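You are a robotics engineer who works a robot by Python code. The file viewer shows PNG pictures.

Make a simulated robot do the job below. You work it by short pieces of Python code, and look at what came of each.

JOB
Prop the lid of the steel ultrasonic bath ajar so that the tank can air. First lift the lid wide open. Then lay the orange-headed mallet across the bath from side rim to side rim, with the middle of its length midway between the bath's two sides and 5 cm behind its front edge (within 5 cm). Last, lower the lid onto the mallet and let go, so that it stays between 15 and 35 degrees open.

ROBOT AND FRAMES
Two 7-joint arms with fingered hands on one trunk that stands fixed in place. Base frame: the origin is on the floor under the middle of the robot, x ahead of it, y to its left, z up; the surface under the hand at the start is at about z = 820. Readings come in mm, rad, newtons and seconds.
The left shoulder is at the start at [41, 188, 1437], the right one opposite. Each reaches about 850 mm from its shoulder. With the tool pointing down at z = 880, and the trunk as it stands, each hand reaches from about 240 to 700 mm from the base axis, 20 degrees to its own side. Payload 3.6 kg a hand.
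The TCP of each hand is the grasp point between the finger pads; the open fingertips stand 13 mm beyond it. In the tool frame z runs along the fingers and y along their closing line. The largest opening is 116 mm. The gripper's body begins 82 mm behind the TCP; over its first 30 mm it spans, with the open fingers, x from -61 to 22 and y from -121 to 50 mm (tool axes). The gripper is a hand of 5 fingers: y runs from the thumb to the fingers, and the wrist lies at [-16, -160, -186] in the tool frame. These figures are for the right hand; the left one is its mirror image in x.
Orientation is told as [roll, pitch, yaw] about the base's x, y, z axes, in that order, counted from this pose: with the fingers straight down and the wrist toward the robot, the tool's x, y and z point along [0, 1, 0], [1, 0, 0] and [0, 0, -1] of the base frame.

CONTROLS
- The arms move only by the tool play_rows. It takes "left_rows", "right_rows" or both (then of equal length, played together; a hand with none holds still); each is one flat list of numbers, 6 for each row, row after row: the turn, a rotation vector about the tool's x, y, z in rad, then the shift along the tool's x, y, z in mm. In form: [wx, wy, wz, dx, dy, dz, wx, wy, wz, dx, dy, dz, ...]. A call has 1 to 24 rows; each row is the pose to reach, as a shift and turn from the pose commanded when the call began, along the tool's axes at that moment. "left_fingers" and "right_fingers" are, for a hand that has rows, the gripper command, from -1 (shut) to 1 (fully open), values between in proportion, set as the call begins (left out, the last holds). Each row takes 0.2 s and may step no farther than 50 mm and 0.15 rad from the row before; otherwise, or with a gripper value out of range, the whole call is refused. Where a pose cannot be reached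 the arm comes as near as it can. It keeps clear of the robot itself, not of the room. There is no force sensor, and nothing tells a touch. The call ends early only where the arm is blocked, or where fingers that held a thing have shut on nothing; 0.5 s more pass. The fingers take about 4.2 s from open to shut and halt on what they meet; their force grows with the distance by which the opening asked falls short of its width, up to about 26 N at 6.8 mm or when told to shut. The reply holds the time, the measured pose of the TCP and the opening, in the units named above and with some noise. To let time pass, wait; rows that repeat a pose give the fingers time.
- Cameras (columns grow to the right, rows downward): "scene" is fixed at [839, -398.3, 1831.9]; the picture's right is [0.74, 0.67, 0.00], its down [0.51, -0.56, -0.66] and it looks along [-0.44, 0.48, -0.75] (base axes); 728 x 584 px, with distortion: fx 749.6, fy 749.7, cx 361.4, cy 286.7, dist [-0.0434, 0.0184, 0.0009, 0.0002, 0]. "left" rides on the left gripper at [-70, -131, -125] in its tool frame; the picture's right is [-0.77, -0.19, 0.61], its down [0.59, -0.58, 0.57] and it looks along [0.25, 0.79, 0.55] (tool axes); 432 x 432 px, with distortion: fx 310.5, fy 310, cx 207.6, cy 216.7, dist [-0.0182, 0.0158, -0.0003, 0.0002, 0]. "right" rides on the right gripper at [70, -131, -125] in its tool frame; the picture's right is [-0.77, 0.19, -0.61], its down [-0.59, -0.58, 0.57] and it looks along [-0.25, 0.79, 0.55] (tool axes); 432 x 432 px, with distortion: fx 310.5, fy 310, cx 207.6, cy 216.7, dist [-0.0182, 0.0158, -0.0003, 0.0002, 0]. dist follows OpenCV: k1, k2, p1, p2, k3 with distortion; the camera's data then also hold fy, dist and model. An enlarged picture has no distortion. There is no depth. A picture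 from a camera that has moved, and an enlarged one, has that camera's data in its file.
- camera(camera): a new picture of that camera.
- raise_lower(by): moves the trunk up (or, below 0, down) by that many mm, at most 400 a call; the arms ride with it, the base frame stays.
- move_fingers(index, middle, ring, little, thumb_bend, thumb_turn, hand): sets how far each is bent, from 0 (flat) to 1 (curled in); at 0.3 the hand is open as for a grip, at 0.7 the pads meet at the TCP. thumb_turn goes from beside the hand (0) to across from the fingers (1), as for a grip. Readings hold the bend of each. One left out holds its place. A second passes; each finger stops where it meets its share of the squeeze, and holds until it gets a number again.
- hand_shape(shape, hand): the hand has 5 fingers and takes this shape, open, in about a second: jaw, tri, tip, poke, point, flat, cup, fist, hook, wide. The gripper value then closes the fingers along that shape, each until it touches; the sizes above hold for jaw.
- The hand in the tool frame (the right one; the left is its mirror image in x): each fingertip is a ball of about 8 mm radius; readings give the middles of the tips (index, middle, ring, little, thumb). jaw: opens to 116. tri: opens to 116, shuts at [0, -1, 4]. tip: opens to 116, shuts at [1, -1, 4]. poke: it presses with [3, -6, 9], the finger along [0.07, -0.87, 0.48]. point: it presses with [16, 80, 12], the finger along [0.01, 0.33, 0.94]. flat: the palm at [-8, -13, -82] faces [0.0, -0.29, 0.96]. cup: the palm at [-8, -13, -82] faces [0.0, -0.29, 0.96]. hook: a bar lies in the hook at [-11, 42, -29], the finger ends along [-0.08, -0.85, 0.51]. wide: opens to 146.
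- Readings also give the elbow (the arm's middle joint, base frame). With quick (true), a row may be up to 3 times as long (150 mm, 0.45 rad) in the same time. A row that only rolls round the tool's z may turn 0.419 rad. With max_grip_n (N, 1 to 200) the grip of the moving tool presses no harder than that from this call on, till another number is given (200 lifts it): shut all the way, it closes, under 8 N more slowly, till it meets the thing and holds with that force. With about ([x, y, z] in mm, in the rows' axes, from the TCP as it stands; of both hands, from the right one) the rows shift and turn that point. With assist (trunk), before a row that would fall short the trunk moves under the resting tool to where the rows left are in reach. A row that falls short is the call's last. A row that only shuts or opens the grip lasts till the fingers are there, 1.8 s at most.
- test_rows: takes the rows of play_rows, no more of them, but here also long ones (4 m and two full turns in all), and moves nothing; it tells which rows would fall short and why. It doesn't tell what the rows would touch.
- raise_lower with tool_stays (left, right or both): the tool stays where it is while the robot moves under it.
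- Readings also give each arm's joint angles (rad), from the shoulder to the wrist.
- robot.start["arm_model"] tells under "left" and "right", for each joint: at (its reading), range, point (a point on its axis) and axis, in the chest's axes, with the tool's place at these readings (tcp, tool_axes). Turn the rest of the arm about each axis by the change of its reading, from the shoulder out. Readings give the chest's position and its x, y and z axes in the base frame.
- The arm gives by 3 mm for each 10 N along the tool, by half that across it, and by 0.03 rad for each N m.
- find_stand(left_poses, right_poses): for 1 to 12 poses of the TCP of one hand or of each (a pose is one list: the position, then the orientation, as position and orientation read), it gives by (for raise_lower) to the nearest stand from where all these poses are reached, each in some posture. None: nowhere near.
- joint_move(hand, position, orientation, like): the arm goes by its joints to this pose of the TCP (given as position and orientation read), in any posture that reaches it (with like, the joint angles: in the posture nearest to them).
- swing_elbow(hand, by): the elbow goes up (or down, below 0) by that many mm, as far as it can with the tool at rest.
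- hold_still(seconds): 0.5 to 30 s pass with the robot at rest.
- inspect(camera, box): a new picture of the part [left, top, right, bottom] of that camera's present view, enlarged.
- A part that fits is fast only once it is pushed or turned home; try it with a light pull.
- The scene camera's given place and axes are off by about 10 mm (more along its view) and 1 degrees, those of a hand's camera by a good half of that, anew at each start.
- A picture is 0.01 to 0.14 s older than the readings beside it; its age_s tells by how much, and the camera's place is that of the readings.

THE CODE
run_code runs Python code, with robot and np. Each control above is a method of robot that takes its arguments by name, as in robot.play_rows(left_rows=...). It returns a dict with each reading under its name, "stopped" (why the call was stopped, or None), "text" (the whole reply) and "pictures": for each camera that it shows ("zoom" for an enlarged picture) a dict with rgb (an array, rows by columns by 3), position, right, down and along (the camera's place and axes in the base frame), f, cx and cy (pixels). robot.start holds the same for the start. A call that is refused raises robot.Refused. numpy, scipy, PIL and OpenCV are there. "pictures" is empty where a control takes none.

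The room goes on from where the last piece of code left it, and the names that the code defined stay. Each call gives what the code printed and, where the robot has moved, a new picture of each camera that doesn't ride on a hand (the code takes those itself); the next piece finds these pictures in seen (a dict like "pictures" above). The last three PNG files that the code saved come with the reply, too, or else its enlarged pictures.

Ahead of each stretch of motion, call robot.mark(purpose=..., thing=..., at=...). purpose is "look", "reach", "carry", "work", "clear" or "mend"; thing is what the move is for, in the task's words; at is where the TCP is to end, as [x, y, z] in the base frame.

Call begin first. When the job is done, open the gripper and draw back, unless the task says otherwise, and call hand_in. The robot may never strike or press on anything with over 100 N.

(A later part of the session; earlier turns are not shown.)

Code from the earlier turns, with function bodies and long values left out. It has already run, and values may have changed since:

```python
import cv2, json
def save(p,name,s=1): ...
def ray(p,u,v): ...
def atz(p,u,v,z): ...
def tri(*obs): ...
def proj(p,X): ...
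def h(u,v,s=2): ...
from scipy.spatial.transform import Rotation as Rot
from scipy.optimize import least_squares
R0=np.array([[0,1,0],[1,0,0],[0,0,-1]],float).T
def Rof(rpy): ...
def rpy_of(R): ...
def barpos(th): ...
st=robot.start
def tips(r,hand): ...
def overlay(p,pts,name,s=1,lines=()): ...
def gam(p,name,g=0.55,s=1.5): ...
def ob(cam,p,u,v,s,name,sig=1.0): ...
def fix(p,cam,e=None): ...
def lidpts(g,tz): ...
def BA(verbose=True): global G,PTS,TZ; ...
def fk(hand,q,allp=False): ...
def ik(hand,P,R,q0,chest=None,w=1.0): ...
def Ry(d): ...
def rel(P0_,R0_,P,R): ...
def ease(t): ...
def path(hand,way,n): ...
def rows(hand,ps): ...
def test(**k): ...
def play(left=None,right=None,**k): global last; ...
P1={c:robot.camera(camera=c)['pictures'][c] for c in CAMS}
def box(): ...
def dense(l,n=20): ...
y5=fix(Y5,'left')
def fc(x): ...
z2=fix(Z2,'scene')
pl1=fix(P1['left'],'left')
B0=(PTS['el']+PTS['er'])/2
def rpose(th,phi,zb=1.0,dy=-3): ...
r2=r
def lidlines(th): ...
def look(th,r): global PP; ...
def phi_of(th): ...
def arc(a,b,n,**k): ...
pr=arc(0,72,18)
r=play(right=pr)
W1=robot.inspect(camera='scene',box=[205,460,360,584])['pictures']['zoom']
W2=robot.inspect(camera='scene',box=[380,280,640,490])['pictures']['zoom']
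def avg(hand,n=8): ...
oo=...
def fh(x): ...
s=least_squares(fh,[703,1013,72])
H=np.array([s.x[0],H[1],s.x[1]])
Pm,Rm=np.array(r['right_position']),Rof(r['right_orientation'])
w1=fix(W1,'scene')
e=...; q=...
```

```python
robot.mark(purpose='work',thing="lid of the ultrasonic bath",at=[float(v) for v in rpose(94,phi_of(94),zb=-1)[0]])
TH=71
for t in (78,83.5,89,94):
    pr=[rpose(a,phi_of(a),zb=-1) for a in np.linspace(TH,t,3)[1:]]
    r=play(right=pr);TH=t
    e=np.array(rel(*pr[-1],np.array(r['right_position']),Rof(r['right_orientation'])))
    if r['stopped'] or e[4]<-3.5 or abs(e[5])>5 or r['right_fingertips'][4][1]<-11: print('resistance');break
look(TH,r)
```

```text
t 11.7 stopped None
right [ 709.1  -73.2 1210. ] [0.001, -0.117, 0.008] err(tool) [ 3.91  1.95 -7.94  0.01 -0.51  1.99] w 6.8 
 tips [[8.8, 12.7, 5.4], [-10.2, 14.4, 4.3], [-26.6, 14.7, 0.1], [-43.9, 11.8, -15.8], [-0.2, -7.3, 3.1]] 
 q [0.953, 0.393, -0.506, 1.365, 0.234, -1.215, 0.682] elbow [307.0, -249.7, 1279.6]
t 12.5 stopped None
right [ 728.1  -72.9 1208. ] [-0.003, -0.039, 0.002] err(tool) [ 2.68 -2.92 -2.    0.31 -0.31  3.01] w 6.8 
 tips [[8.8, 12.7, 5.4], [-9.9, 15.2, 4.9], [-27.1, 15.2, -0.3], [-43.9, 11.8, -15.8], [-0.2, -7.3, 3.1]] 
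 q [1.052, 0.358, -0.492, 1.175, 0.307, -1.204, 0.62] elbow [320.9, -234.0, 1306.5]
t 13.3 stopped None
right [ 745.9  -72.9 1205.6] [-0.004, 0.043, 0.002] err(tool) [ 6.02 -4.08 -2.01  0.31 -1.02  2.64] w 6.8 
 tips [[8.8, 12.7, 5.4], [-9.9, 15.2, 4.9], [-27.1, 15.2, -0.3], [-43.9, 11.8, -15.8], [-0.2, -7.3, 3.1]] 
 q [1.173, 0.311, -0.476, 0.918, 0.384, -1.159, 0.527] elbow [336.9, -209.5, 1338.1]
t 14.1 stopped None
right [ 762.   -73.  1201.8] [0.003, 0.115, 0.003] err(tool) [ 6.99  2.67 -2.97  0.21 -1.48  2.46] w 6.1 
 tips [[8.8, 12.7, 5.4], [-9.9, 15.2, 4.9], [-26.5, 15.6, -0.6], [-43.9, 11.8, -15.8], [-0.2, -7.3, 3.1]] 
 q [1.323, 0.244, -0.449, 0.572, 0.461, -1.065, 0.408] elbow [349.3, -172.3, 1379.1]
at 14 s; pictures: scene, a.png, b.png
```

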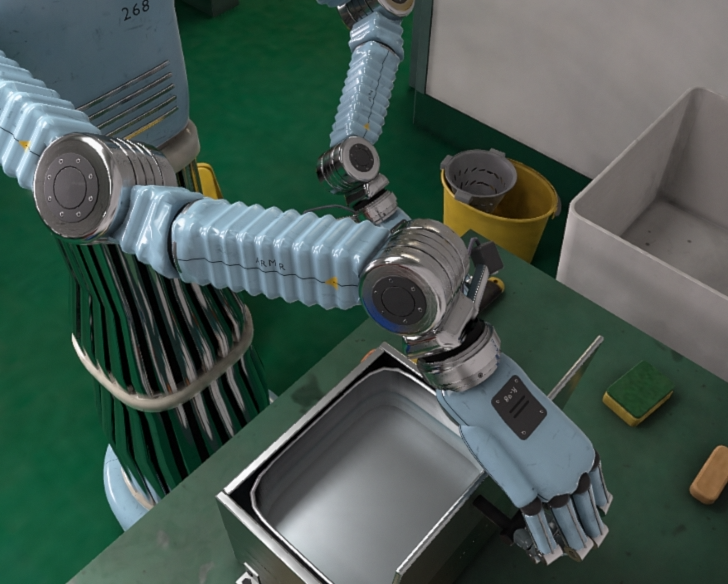

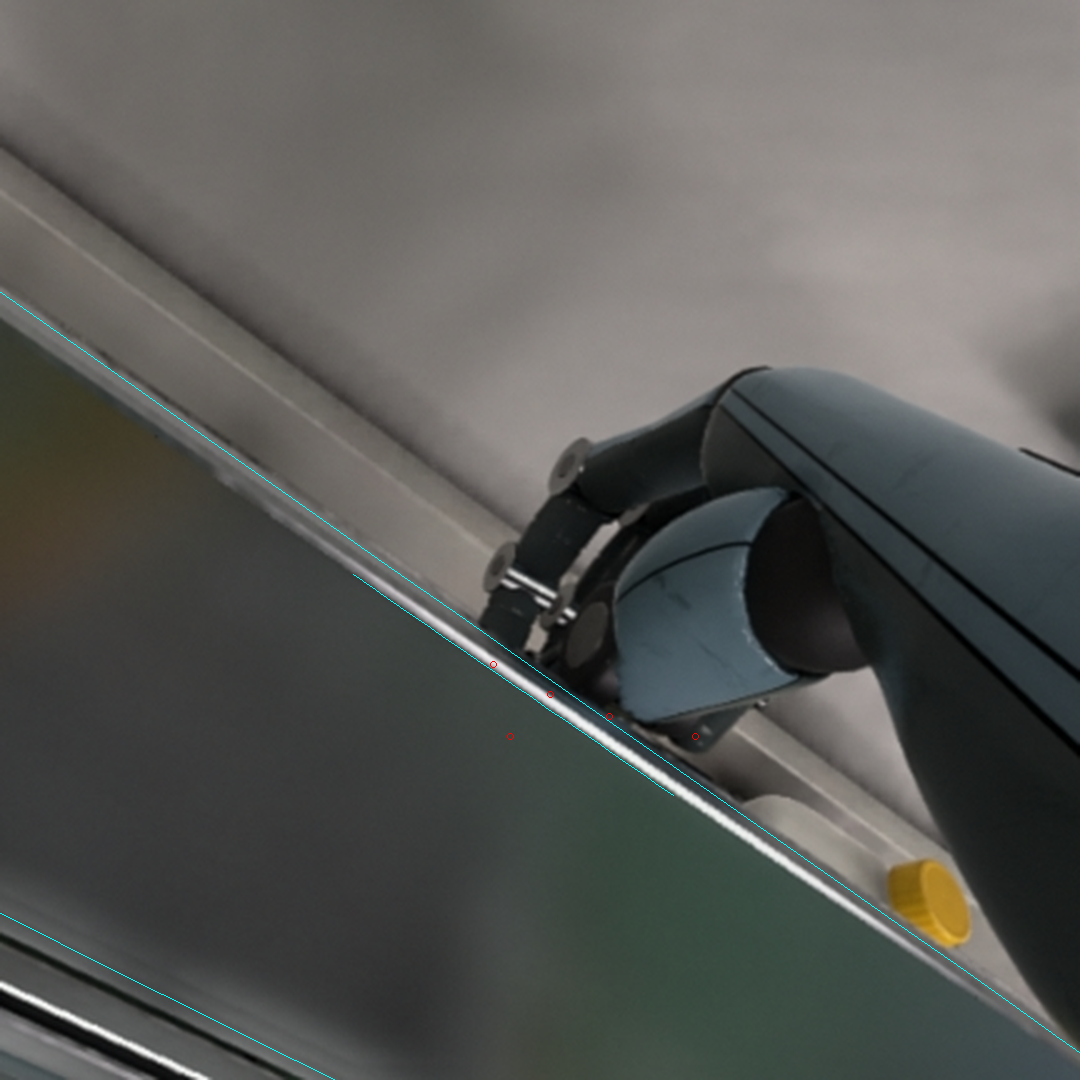

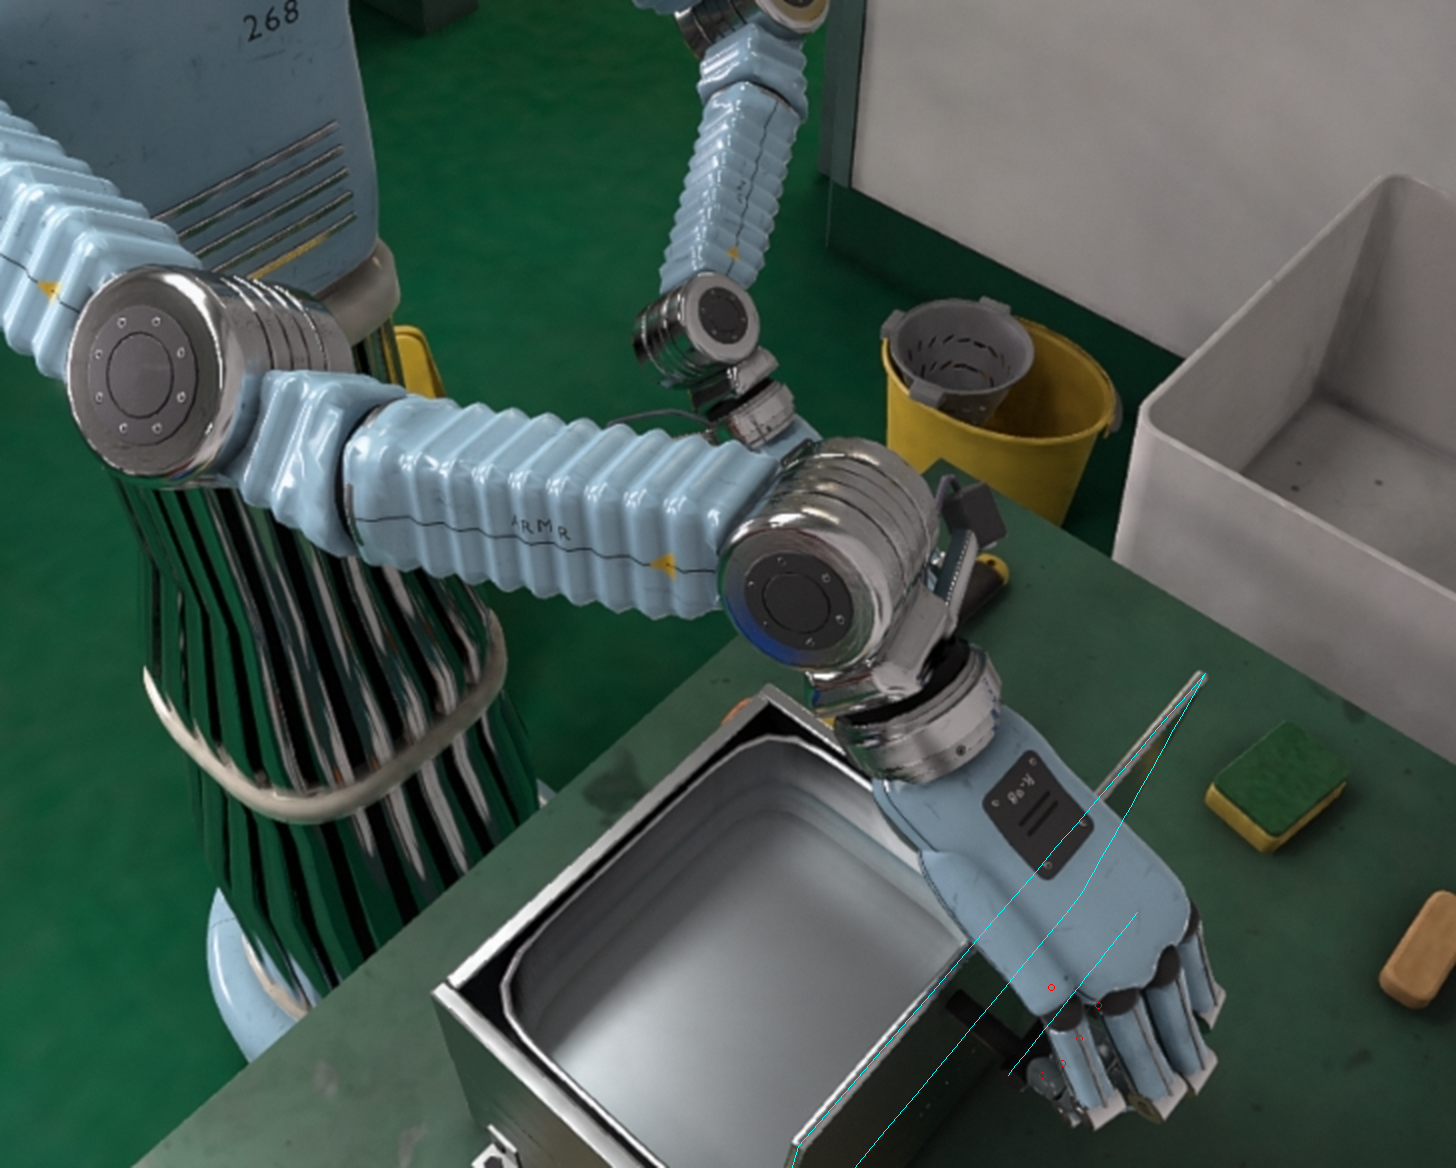

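```python
Gm=np.array([450.5,175,843.5])
way=[(Gm,R0),(Gm+[0,4,120],R0),(Gm+[5,0,205],R0),(np.array([480,80,1062.]),R0),(np.array([518,-130,1060.]),R0),(np.array([520,-158,1048.]),R0),(np.array([520,-158,1034.]),R0),(np.array([510,-150,1095.]),R0),(np.array([400,100,1110.]),R0)]
print(test(left=way))
q=np.array(r['left_joint angles']);qr=np.array(r['right_joint angles'])
ra=dense(fk('right',qr,True)[2]+st['chest position'])
for P,R in way:
    q,e=ik('left',P,R,q);la=fk('left',q,True)[2]+st['chest position']
    print(P,q,round(e,1),la[3],la[5],np.linalg.norm(dense(la[2:])[:,None]-ra[None],axis=2).min())
```

```text
every row is in reach
left fingertips at the last pose, as now bent (base frame): [[444.0, 92.0, 1105.0], [444.0, 111.0, 1106.0], [445.0, 128.0, 1110.0], [447.0, 145.0, 1127.0], [355.0, 101.0, 1105.0]]
[450.5 175.  843.5] [ 0.33  0.72 -1.15  1.53 -0.35 -0.78  1.59] 0.0 [ 134.62  373.56 1191.33] [ 292.79  191.28 1031.56] 384.5518110649197
[450.5 179.  963.5] [ 0.41  0.96 -1.11  1.98 -0.09 -1.03  1.46] 0.0 [ 146.86  425.25 1250.6 ] [ 292.05  195.3  1151.54] 396.11897761774213
[ 455.5  175.  1048.5] [ 0.52  1.07 -1.05  2.2   0.11 -1.18  1.4 ] 0.0 [ 164.38  442.73 1292.16] [ 296.53  191.31 1236.57] 395.9825326056991
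[ 480.   80. 1062.] [ 0.68  0.78 -1.09  2.1   0.12 -1.41  1.37] 0.0 [ 226.62  369.88 1255.56] [ 320.98   96.32 1250.23] 300.6286716654588
[ 518. -130. 1060.] [ 0.93  0.14 -1.17  1.5   0.07 -1.5   1.4 ] 0.0 [ 288.32  166.94 1243.61] [ 359.08 -113.66 1248.49] 142.84896519610075
[ 520. -158. 1048.] [ 0.95  0.04 -1.18  1.37  0.05 -1.45  1.42] 0.0 [ 284.74  137.36 1244.88] [ 361.17 -141.67 1236.5 ] 145.71439122441322
[ 520. -158. 1034.] [ 0.94  0.03 -1.2   1.33  0.04 -1.42  1.43] 0.0 [ 281.05  135.84 1240.54] [ 361.25 -141.67 1222.51] 159.40710855726664
[ 510. -150. 1095.] [ 0.99  0.09 -1.13  1.53  0.1  -1.59  1.38] 0.0 [ 295.18  149.05 1256.34] [ 350.87 -133.67 1283.44] 104.07351529196663
[ 400.  100. 1110.] [ 0.61  0.89 -1.06  2.46  0.12 -1.65  1.41] 0.0 [ 201.2   401.07 1264.5 ] [ 240.69  116.28 1297.74] 312.30873264628104
at 14 s; pictures: scene
```

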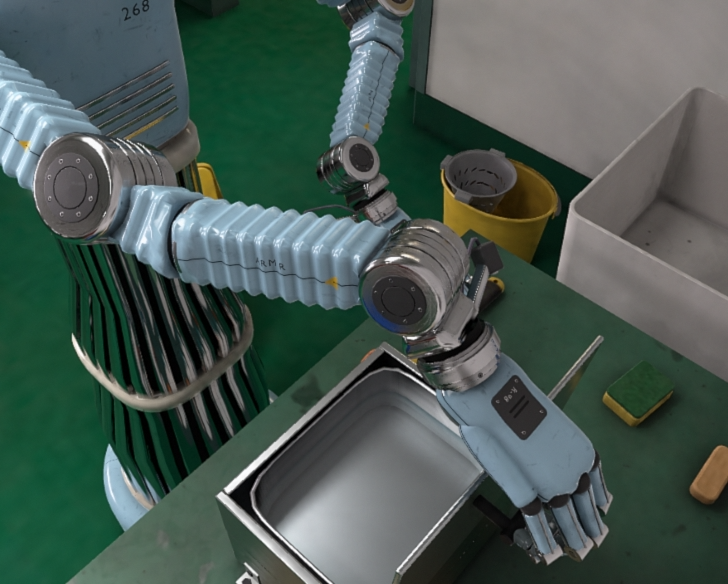

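```python
robot.mark(purpose='reach',thing="orange-headed mallet",at=[float(v) for v in Gm])
r=play(left=path('left',[(Gm,R0)],6),left_fingers=-0.05)
if not r['stopped']:
    r=play(left=[(Gm,R0)],left_fingers=-1)
r3=r
PL3=robot.camera(camera='left')['pictures']['left'];overlay(fix(PL3,'left'),tips(r,'left'),'a.png',2.5)
```

```text
t 15.6 stopped None
left [448.9 176.2 843. ] [-0.001, 0.002, -0.003] err(tool) [ 2.  -1.   3.   1.2 -1.6  0.5] w 54.8 
 tips [[-8.7, 35.4, 5.0], [10.4, 34.9, 4.5], [27.2, 36.0, 0.1], [43.7, 39.5, -16.3], [-0.4, -35.5, 4.9]] 
 q [0.326, 0.733, -1.152, 1.538, -0.353, -0.777, 1.6] elbow [132.2, 373.5, 1190.2]
t 18.4 stopped None
left [449.9 176.1 843.1] [0.001, 0.0, -0.004] err(tool) [-0.   1.   4.   1.1 -0.6  0.4] w 12.1 
 tips [[-8.1, 14.0, 3.3], [10.3, 15.3, 4.0], [26.9, 16.2, -1.5], [44.1, 11.4, -16.9], [0.2, -14.2, 3.5]] 
 q [0.328, 0.733, -1.152, 1.536, -0.356, -0.775, 1.599] elbow [130.9, 375.0, 1194.7]
at 18 s; pictures: scene, a.png
```

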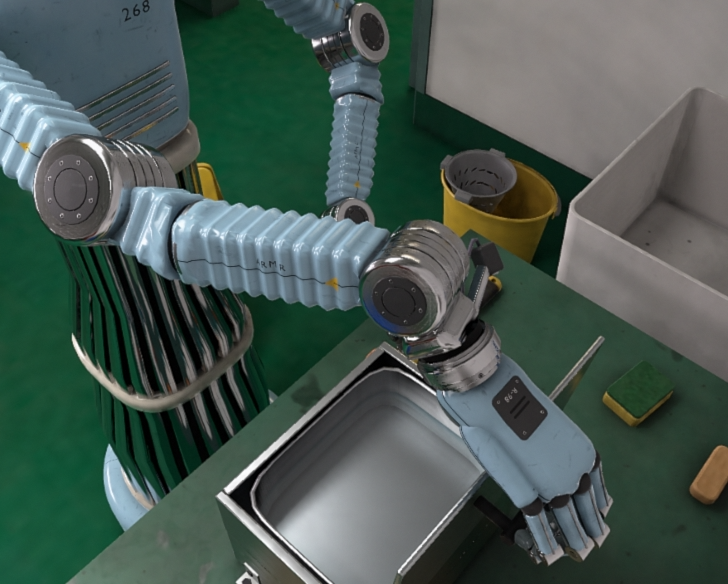

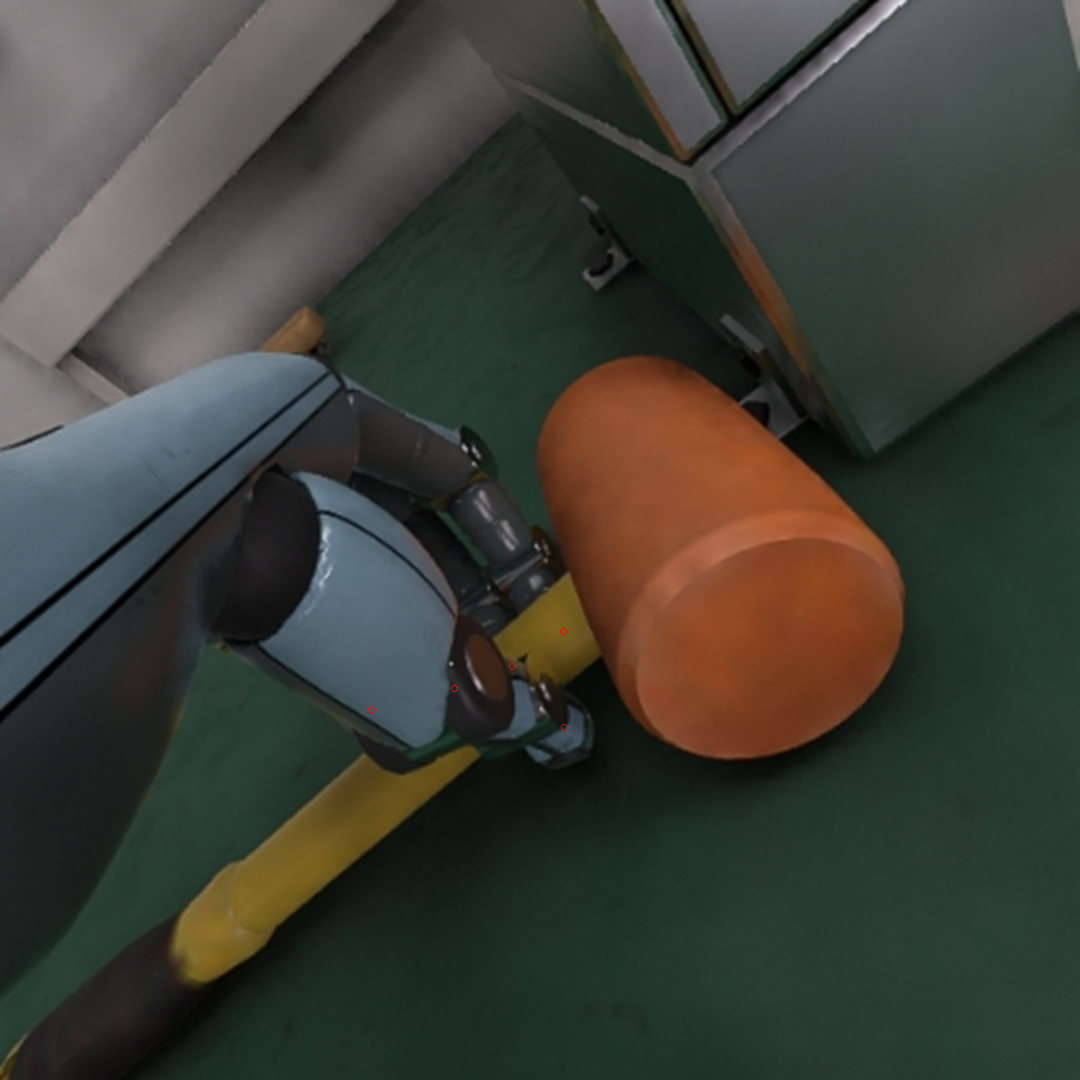

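```python
from scipy.spatial import ConvexHull
def orange(p):
    hsv=cv2.cvtColor(p['rgb'],cv2.COLOR_RGB2HSV)
    m=((hsv[...,0]<16)&(hsv[...,1]>125)&(hsv[...,2]>45)).astype(np.uint8)
    m=cv2.morphologyEx(m,cv2.MORPH_OPEN,np.ones((7,7),np.uint8))
    c=max(cv2.findContours(m,cv2.RETR_EXTERNAL,cv2.CHAIN_APPROX_NONE)[0],key=cv2.contourArea)[:,0].astype(float)
    return c[(c.min(1)>2)&(c[:,0]<m.shape[1]-3)&(c[:,1]<m.shape[0]-3)][::4]
an=np.linspace(0,2*np.pi,48)
def rings(c,a,r,L):
    u=np.cross(a,[0,0,1.]);u/=np.linalg.norm(u);v=np.cross(a,u)
    return [c+a*x+rr*(np.outer(np.cos(an),u)+np.outer(np.sin(an),v)) for x,rr in ((-L/2,r-2.5),(-L/2+4,r),(L/2-4,r),(L/2,r-2.5))]
def sil(p,con,c,a,r,L):
    eq=ConvexHull(proj(p,np.concatenate(rings(c,a,r,L)))).equations
    return (con@eq[:,:2].T+eq[:,2]).max(1)+.5
def ax(y,z): a=np.array([1,y,z]);return a/np.linalg.norm(a)
def fithead(p,c0,r=28.2,L=100):
    p=fix(p,'left');con=orange(p)
    s=least_squares(lambda x:sil(p,con,x[:3],ax(*x[3:5]/100),r,L),np.r_[c0,0,0],loss='soft_l1')
    return s.x[:3],ax(*s.x[3:5]/100),np.std(s.fun)
for L_ in (96,100,104):
    print(L_,fithead(P1['left'],[450,123,849],L=L_),fithead(PL3,[450,123,849],L=L_))
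p3=fix(PL3,'left')
print('collar',tri((fix(P1['left'],'left'),*h(447,1005,2.5)),(p3,*h(187,948,2.5)),(z2,430,240)))
print('collar at y=310',[ (lambda o,w:o+w*(310-o[1])/w[1])(*ray(p,*h(*uv,2.5))) for p,uv in ((fix(P1['left'],'left'),(447,1005)),(p3,(187,948)))])
c,a,_=fithead(PL3,[450,123,849]);overlay(p3,[PTS['bolt']],'a.png',2.5,rings(c,a,28.2,100))
```

```text
96 (array([446.43, 123.16, 855.25]), array([ 1.  ,  0.  , -0.03]), np.float64(0.6136911691298176)) (array([451.33, 124.  , 855.18]), array([ 0.99,  0.02, -0.11]), np.float64(0.7505479239330145))
100 (array([449.17, 123.29, 852.97]), array([ 0.99,  0.  , -0.11]), np.float64(0.7048113446387387)) (array([453.2 , 124.11, 854.5 ]), array([ 0.99,  0.02, -0.14]), np.float64(0.7986312492587134))
104 (array([451.26, 123.36, 851.62]), array([ 0.98,  0.  , -0.18]), np.float64(0.9034837901824219)) (array([455.06, 124.21, 853.79]), array([ 0.99,  0.03, -0.16]), np.float64(0.896870410273433))
collar (array([449.18, 316.67, 839.07]), [1.1, 3.1, 2.1])
collar at y=310 [array([445.78, 310.  , 845.96]), array([441.89, 310.  , 846.39])]
at 18 s; pictures: a.png
```

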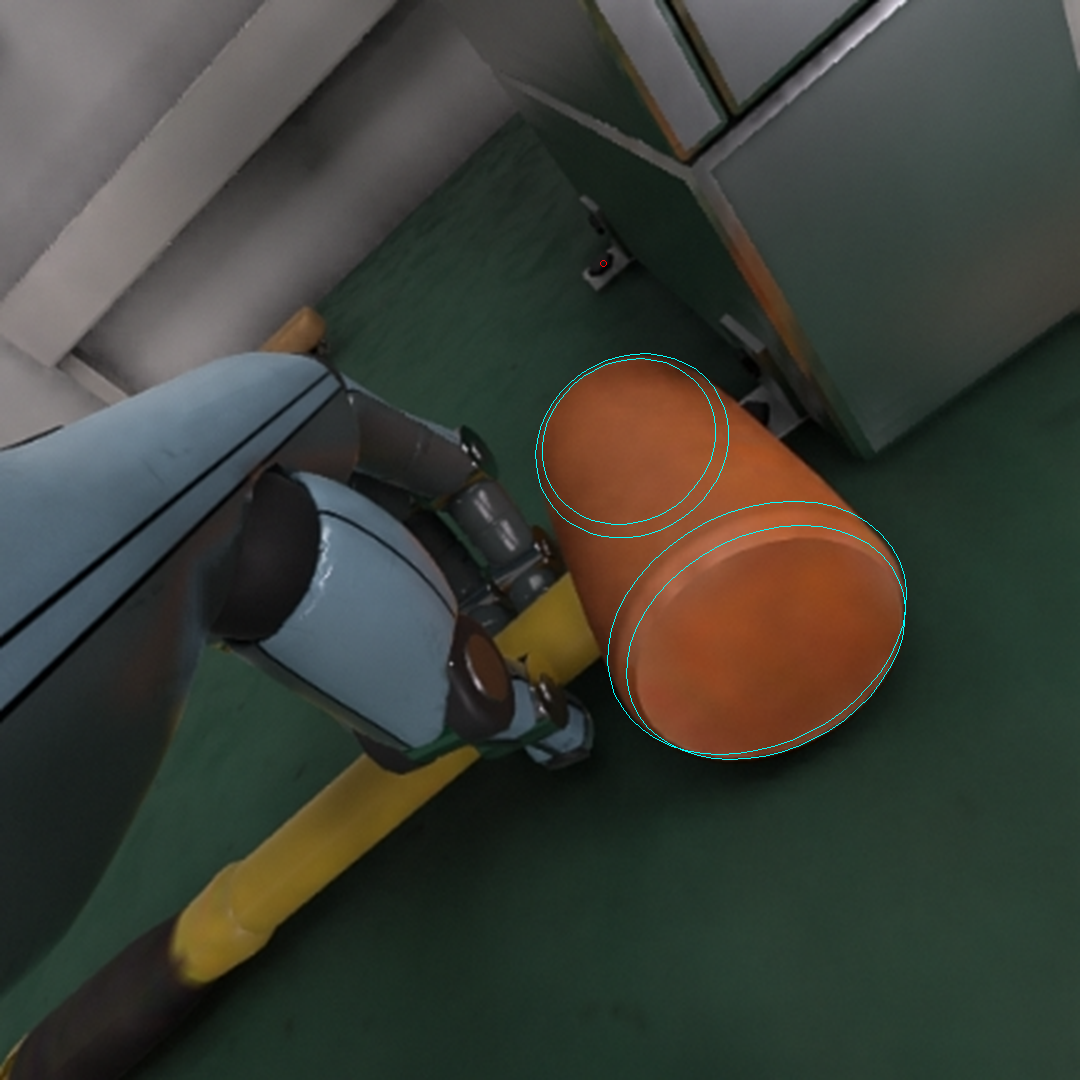

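```python
robot.mark(purpose='carry',thing="orange-headed mallet",at=[520,-158,1034])
pl=path('left',[(Gm+[0,4,60],R0),(Gm+[8,6,160],R0),(np.array([470,172,1062.]),R0)],12)
r=play(left=pl);r4=r
PL4=robot.camera(camera='left')['pictures']['left']
Pm=np.array(r['left_position'])
c,a,e=fithead(PL4,Pm+[0,-53,8],L=96);print(c-Pm,a,e)
overlay(fix(PL4,'left'),tips(r,'left'),'a.png',2.5,rings(c,a,28.2,96))
```

```text
t 21.7 stopped None
left [ 470.   172.7 1062.1] [0.001, 0.002, -0.001] err(tool) [ 2.   1.   1.   0.7  0.  -0.1] w 12.3 
 tips [[-8.4, 13.5, 6.0], [10.0, 14.1, 4.7], [27.7, 16.5, -1.1], [43.7, 10.0, -16.2], [-0.8, -14.3, 2.4]] 
 q [0.578, 1.075, -1.042, 2.19, 0.175, -1.197, 1.386] elbow [178.7, 439.7, 1300.3]
[  3.6  -53.73   9.72] [ 0.99  0.07 -0.12] 0.8000381446813855
at 22 s; pictures: scene, a.png
```

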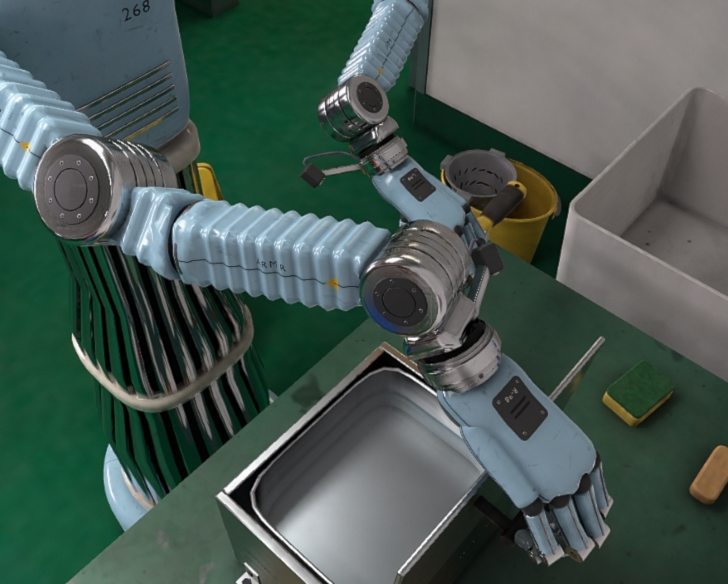

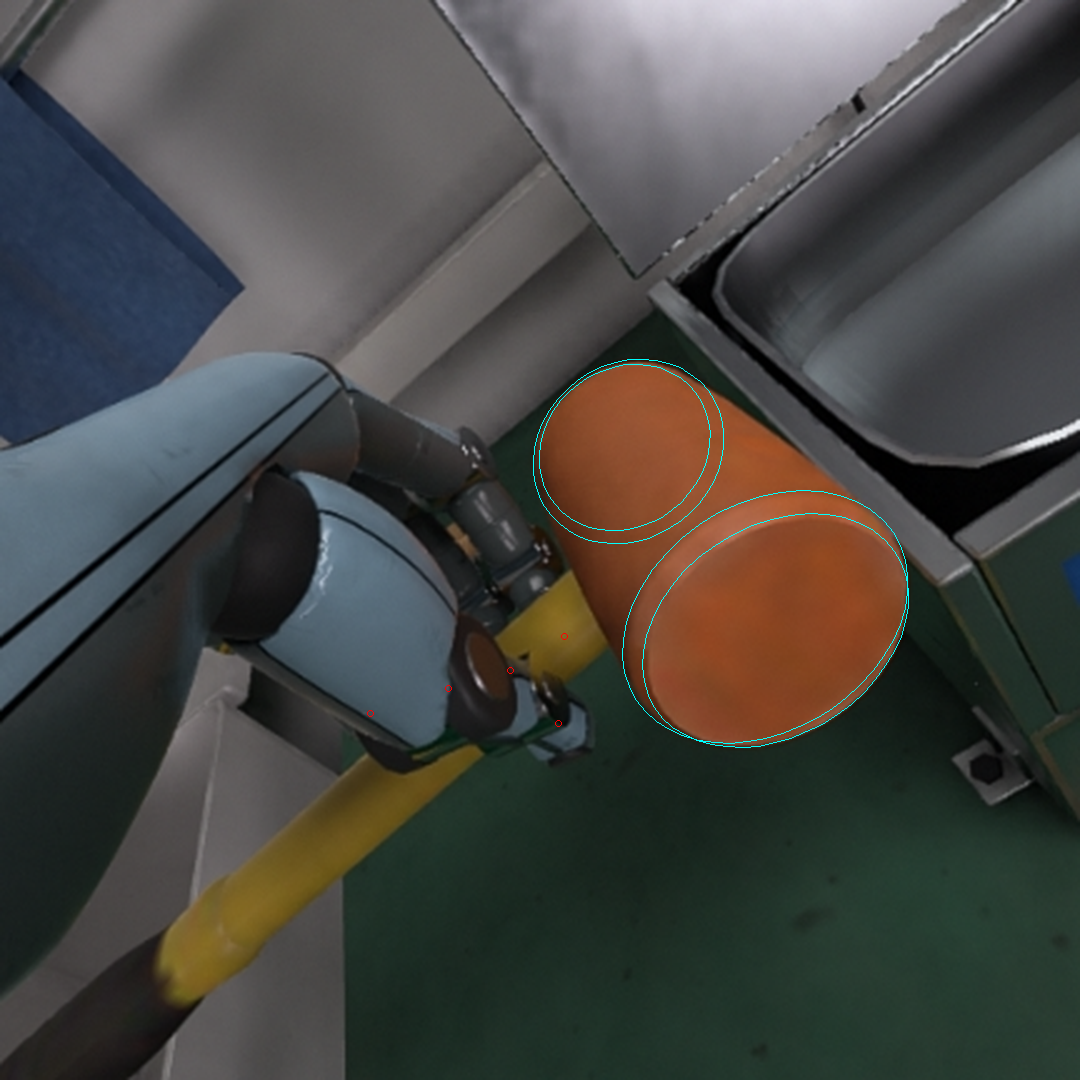

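```python
V1=robot.inspect(camera='scene',box=[430,160,550,256])['pictures']['zoom'];gam(V1,'a.png',0.7,1.5)
```

```text
at 22 s; pictures: a.png
```

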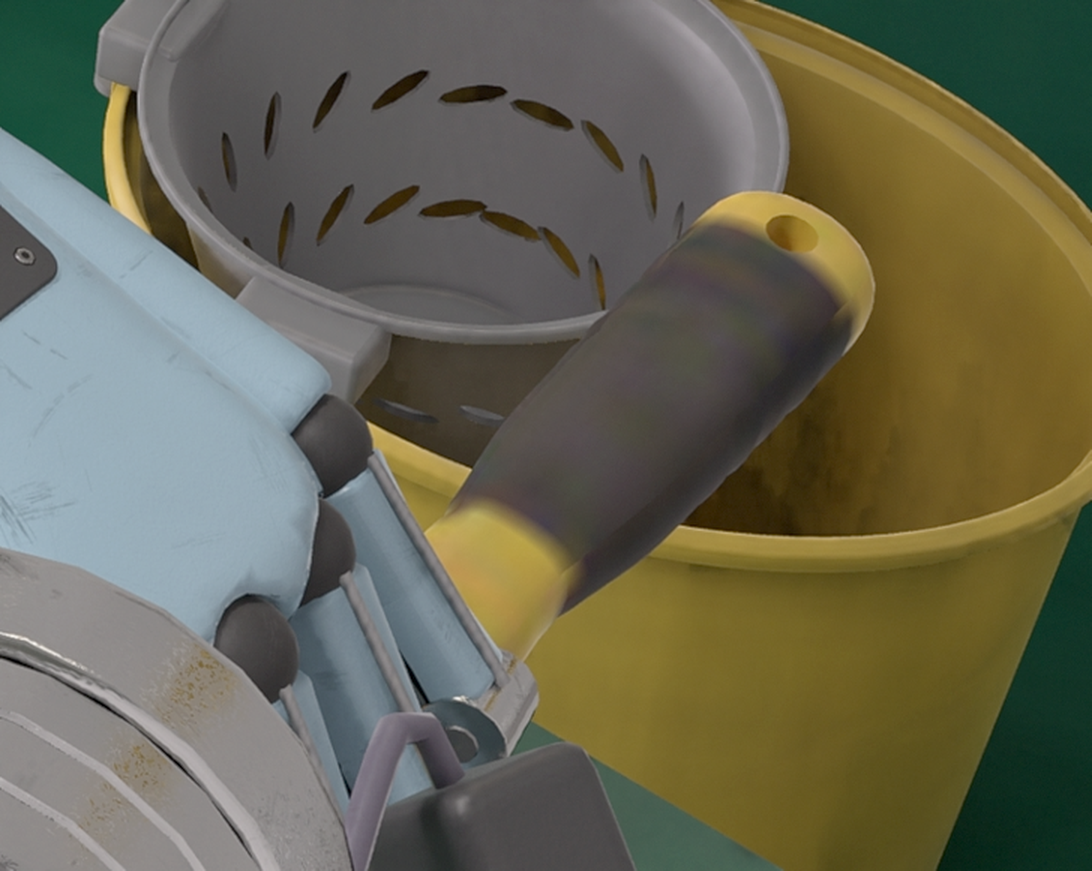

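```python
def atdist(p,uv,c,d,far=True):
    o,w=ray(p,*uv);b=(c-o)@w;dd=np.sqrt(d*d-(np.sum((c-o)**2)-b*b));return o+w*(b+dd if far else b-dd)
c0,_,_=fithead(P1['left'],[450,123,849],L=96)
HC0=np.array([449.,123.2,849]);HC=HC0+(c-c0)+[-2,0,0]
hole0=atz(z2,553,110,843);end0=atz(z2,570,100,838);print(hole0,end0,np.linalg.norm(end0-HC0))
v1=fix(V1,'scene')
hole=atdist(v1,h(792,234,1.5),HC,np.linalg.norm(hole0-HC0));end=atdist(v1,h(826,212,1.5),HC,np.linalg.norm(end0-HC0))
print('head',HC-Pm,'hole',hole-Pm,'end',end-Pm)
print('on table: head',HC0-r3['left_position'],'hole',hole0-r3['left_position'],'end',end0-r3['left_position'])
print('collar',tri((fix(PL4,'left'),*h(170,970,2.5)),(v1,*h(510,545,1.5)))[0]-Pm)
d=end-HC;print('yaw',np.degrees(np.arctan2(-d[0],d[1])),'tilt',np.degrees(np.arcsin(d[2]/np.linalg.norm(d))),'table tilt',np.degrees(np.arcsin((end0-HC0)[2]/np.linalg.norm(d))))
p4=fix(PL4,'left')
print('left rim',[atz(p4,*h(*uv,2.5),1011) for uv in [(941,586),(974,562),(649,292),(667,280)]])
```

```text
[448.65 402.   843.  ] [448.73 415.45 838.  ] 292.45448681613743
head [  4.17 -53.7    3.47] hole [-18.03 224.25   7.29] end [-19.43 237.8    2.39]
on table: head [ -0.9 -52.9   5.9] hole [ -1.25 225.9   -0.1 ] end [ -1.17 239.35  -5.1 ]
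collar [-12.63 138.68   2.33]
yaw 4.629234062476677 tilt -0.21114754355987347 table tilt -2.1555568560407483
left rim [array([ 464.21,   78.89, 1011.  ]), array([ 464.87,   69.  , 1011.  ]), array([ 699.8 ,   78.65, 1011.  ]), array([ 697.26,   68.62, 1011.  ])]
at 22 s; pictures: none, as the robot has not moved
```

```python
Rw=Rot.from_euler('x',-1.9,degrees=True).as_matrix()@Rot.from_euler('z',-4.6,degrees=True).as_matrix()
Rp=Rw@R0;Pp=np.array([519,-210.5,1039.3])-Rw@(HC-Pm)
print(Pp,'end',Pp+Rw@(end-Pm))
pl=path('left',[(np.array([500,60,1066.]),Rot.from_euler('z',-2,degrees=True).as_matrix()@R0),(Pp+[0,35,22],Rp),(Pp+[0,0,8],Rp)],15)
print(test(left=pl).split('\n')[0])
robot.mark(purpose='carry',thing="orange-headed mallet",at=[float(v) for v in Pp])
r=play(left=pl);r5=r
PL5=robot.camera(camera='left')['pictures']['left']
Pm5=np.array(r['left_position'])
c5,a5,e=fithead(PL5,Pm5+[0,-53,8],L=96);print(c5,c5-Pm5,a5,e)
overlay(fix(PL5,'left'),[],'a.png',2.5,rings(c5,a5,28.2,96)+[dense(np.array([[466,y,1011],[703,y,1011.]])) for y in (-219.5,-208.5)])
V2=robot.inspect(camera='scene',box=[200,430,392,584])['pictures']['zoom'];gam(V2,'b.png',0.8,1.5)
print(r['right_position'],r['right_width'])
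```

```text
[ 519.15 -156.79 1034.05] end [ 518.85   81.76 1028.53]
every row is in reach
t 25.0 stopped None
left [ 520.2 -156.6 1041.4] [-0.028, -0.005, -0.077] err(tool) [-2.44  5.07 -3.17  0.29  1.03  0.64] w 12.2 
 tips [[-7.4, 13.4, 4.9], [9.4, 13.8, 4.3], [27.7, 16.5, -1.1], [43.7, 10.0, -16.2], [-0.5, -14.5, 2.7]] 
 q [0.934, 0.099, -1.196, 1.415, 0.068, -1.368, 1.396] elbow [285.1, 155.2, 1238.9]
[ 518.43 -210.59 1052.95] [ -1.77 -53.99  11.55] [ 0.99 -0.02 -0.13] 0.9459016072756029
[762.0, -72.7, 1202.2] 8.2
at 25 s; pictures: scene, a.png, b.png
```

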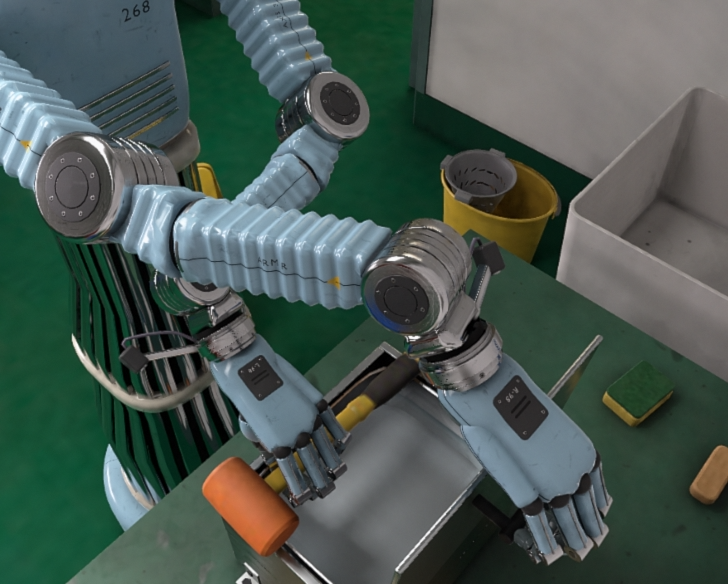

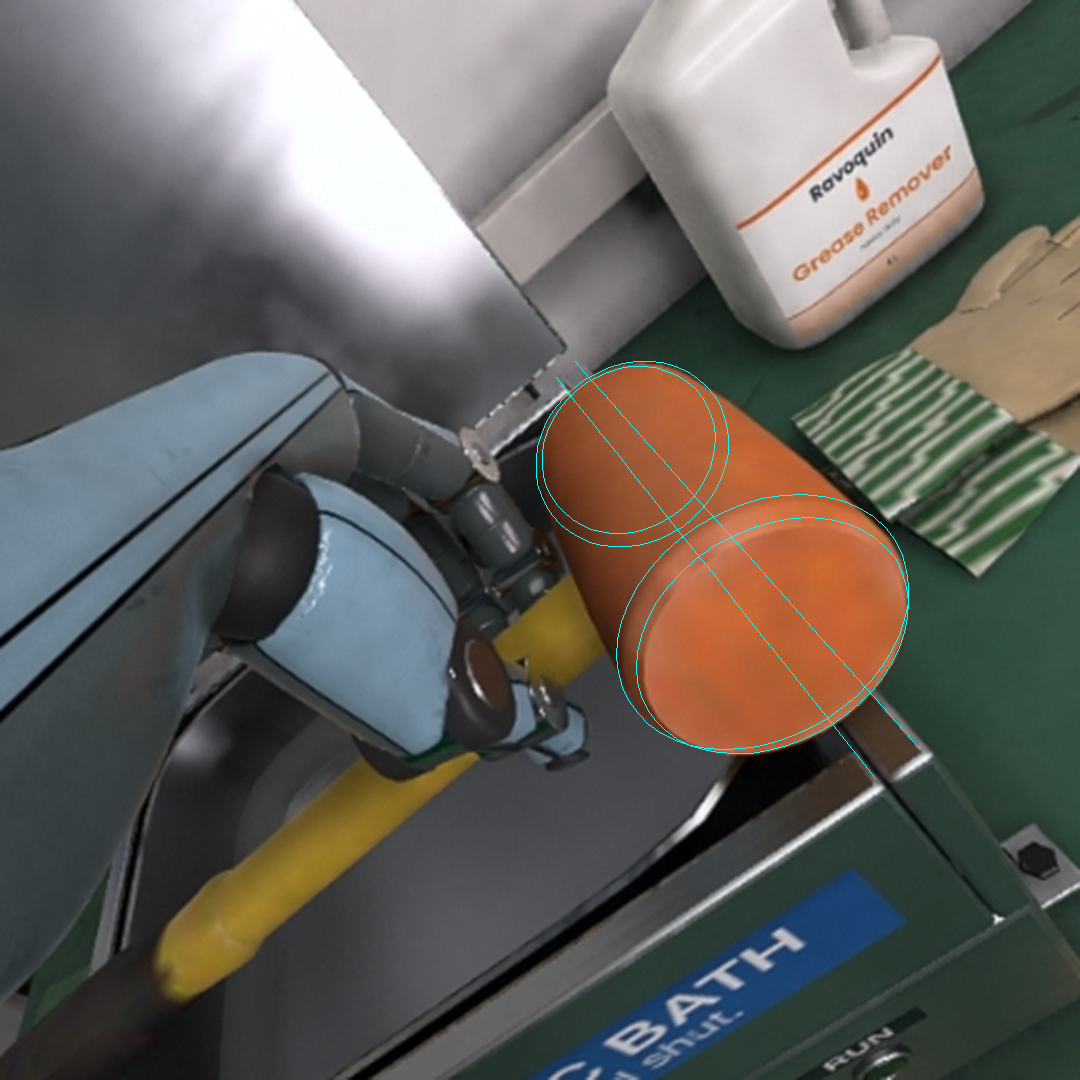

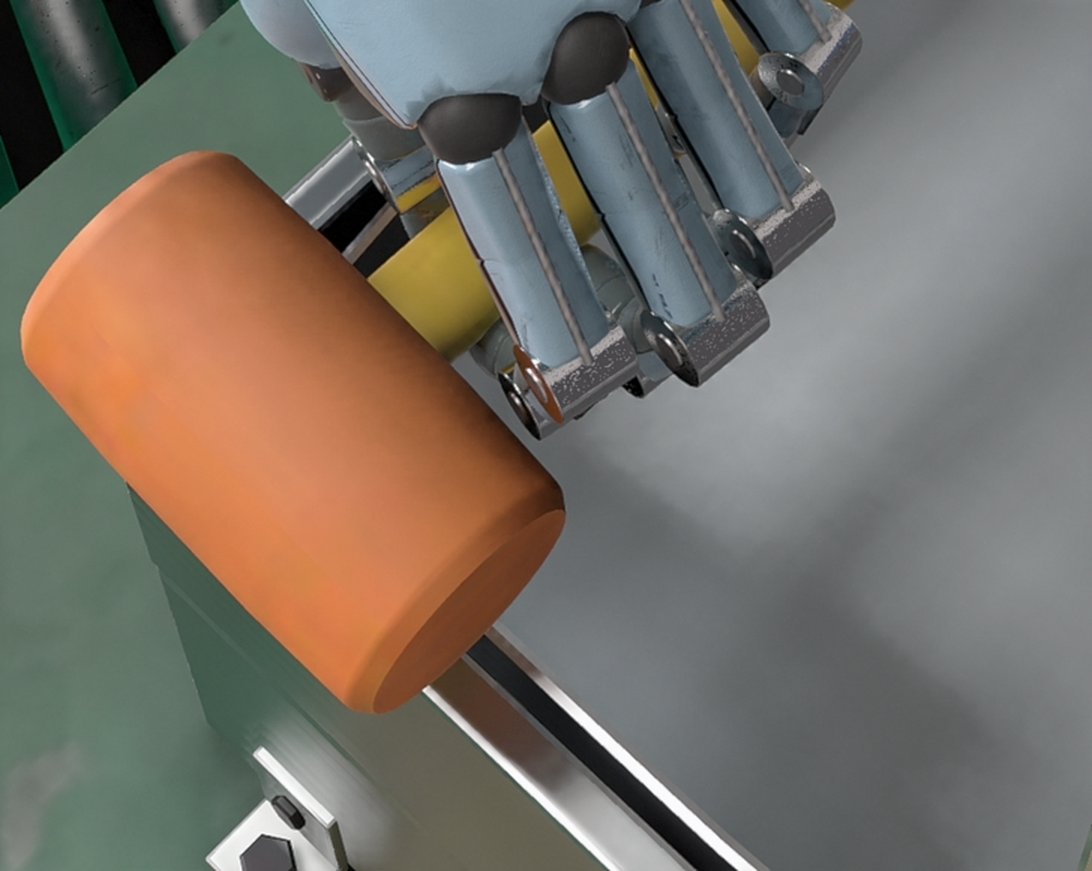

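```python
def rings2(c,a,r,L,tp):
    u=np.cross(a,[0,0,1.]);u/=np.linalg.norm(u);v=np.cross(a,u)
    return [c+a*x+rr*(np.outer(np.cos(an),u)+np.outer(np.sin(an),v)) for x,rr in ((-L/2,r-tp-2.5),(-L/2+4,r-tp),(-10,r),(10,r),(L/2-4,r-tp),(L/2,r-tp-2.5))]
def sil2(p,con,*a):
    eq=ConvexHull(proj(p,np.concatenate(rings2(*a)))).equations
    return ((con@eq[:,:2].T+eq[:,2]).max(1)+.3)*np.linalg.norm(a[0]-p['position'])/p['f']
p5=fix(PL5,'left');v2=fix(V2,'scene');k5=orange(p5);k2=orange(v2);k1=orange(pl1)
s=least_squares(lambda x:np.concatenate([sil2(p,k,x[:3],ax(*x[3:5]/100),*x[5:8]) for p,k in ((p5,k5),(v2,k2))]),[519,-210,1047,0,0,28,96,1],loss='soft_l1',f_scale=.3)
print(s.x,np.std(s.fun));HF=s.x
s0=least_squares(lambda x:sil2(pl1,k1,x[:3],ax(x[3]/100,0),*HF[5:8]),[449,123,849,0],loss='soft_l1',f_scale=.3);print('on table',s0.x)
print('rim in left cam',[atz(p5,*h(*uv,2.5),1011) for uv in [(931,752),(889,781)]],tri((p5,*h(931,752,2.5)),(w1,*h(78,255,1.5))))
V3=robot.inspect(camera='scene',box=[320,330,450,434])['pictures']['zoom'];v3=fix(V3,'scene')
e5=Pm5+Rw@(end-Pm)
v3g=dict(v3);v3g['rgb']=(255*(v3['rgb']/255.)**.6).astype(np.uint8)
overlay(v3g,[e5,Pm5+Rw@(hole-Pm),Pm5+Rw@np.array([-12.63,138.68,2.33])],'a.png',1.5,[dense(np.array([[466,y,1011],[703,y,1011.]])) for y in (79,68)])
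```

```text
[ 521.06 -209.84 1051.08   -2.52  -11.46   29.07   99.79    1.64] 2.4771385404808792
on table [449.4  123.31 850.39   0.36]
rim in left cam [array([ 464.03, -220.7 , 1011.  ]), array([ 463.88, -210.33, 1011.  ])] (array([ 465.23, -220.06, 1009.16]), [0.8, 0.8])
at 25 s; pictures: a.png
```

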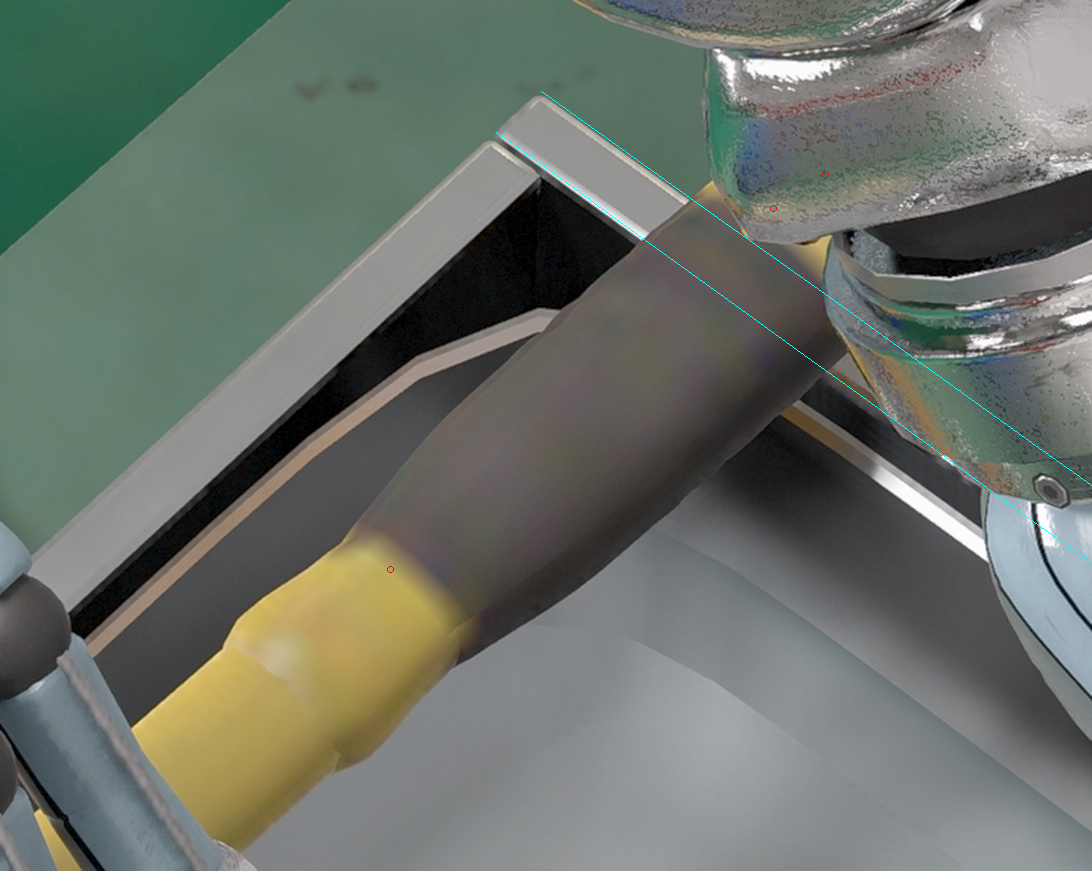

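```python
rg_=rings2(HF[:3],ax(*HF[3:5]/100),*HF[5:8])
overlay(v2,[],'a.png',1.5,[rg_[i] for i in (0,1,4,5)]);overlay(p5,[],'b.png',2.5,[rg_[i] for i in (0,1,4,5)])
rg0=rings2(s0.x[:3],ax(s0.x[3]/100,0),*HF[5:8]);overlay(y5,[],'c.png',2.5,[rg0[i] for i in (0,1,4,5)])
```

```text
at 25 s; pictures: a.png, b.png, c.png
```

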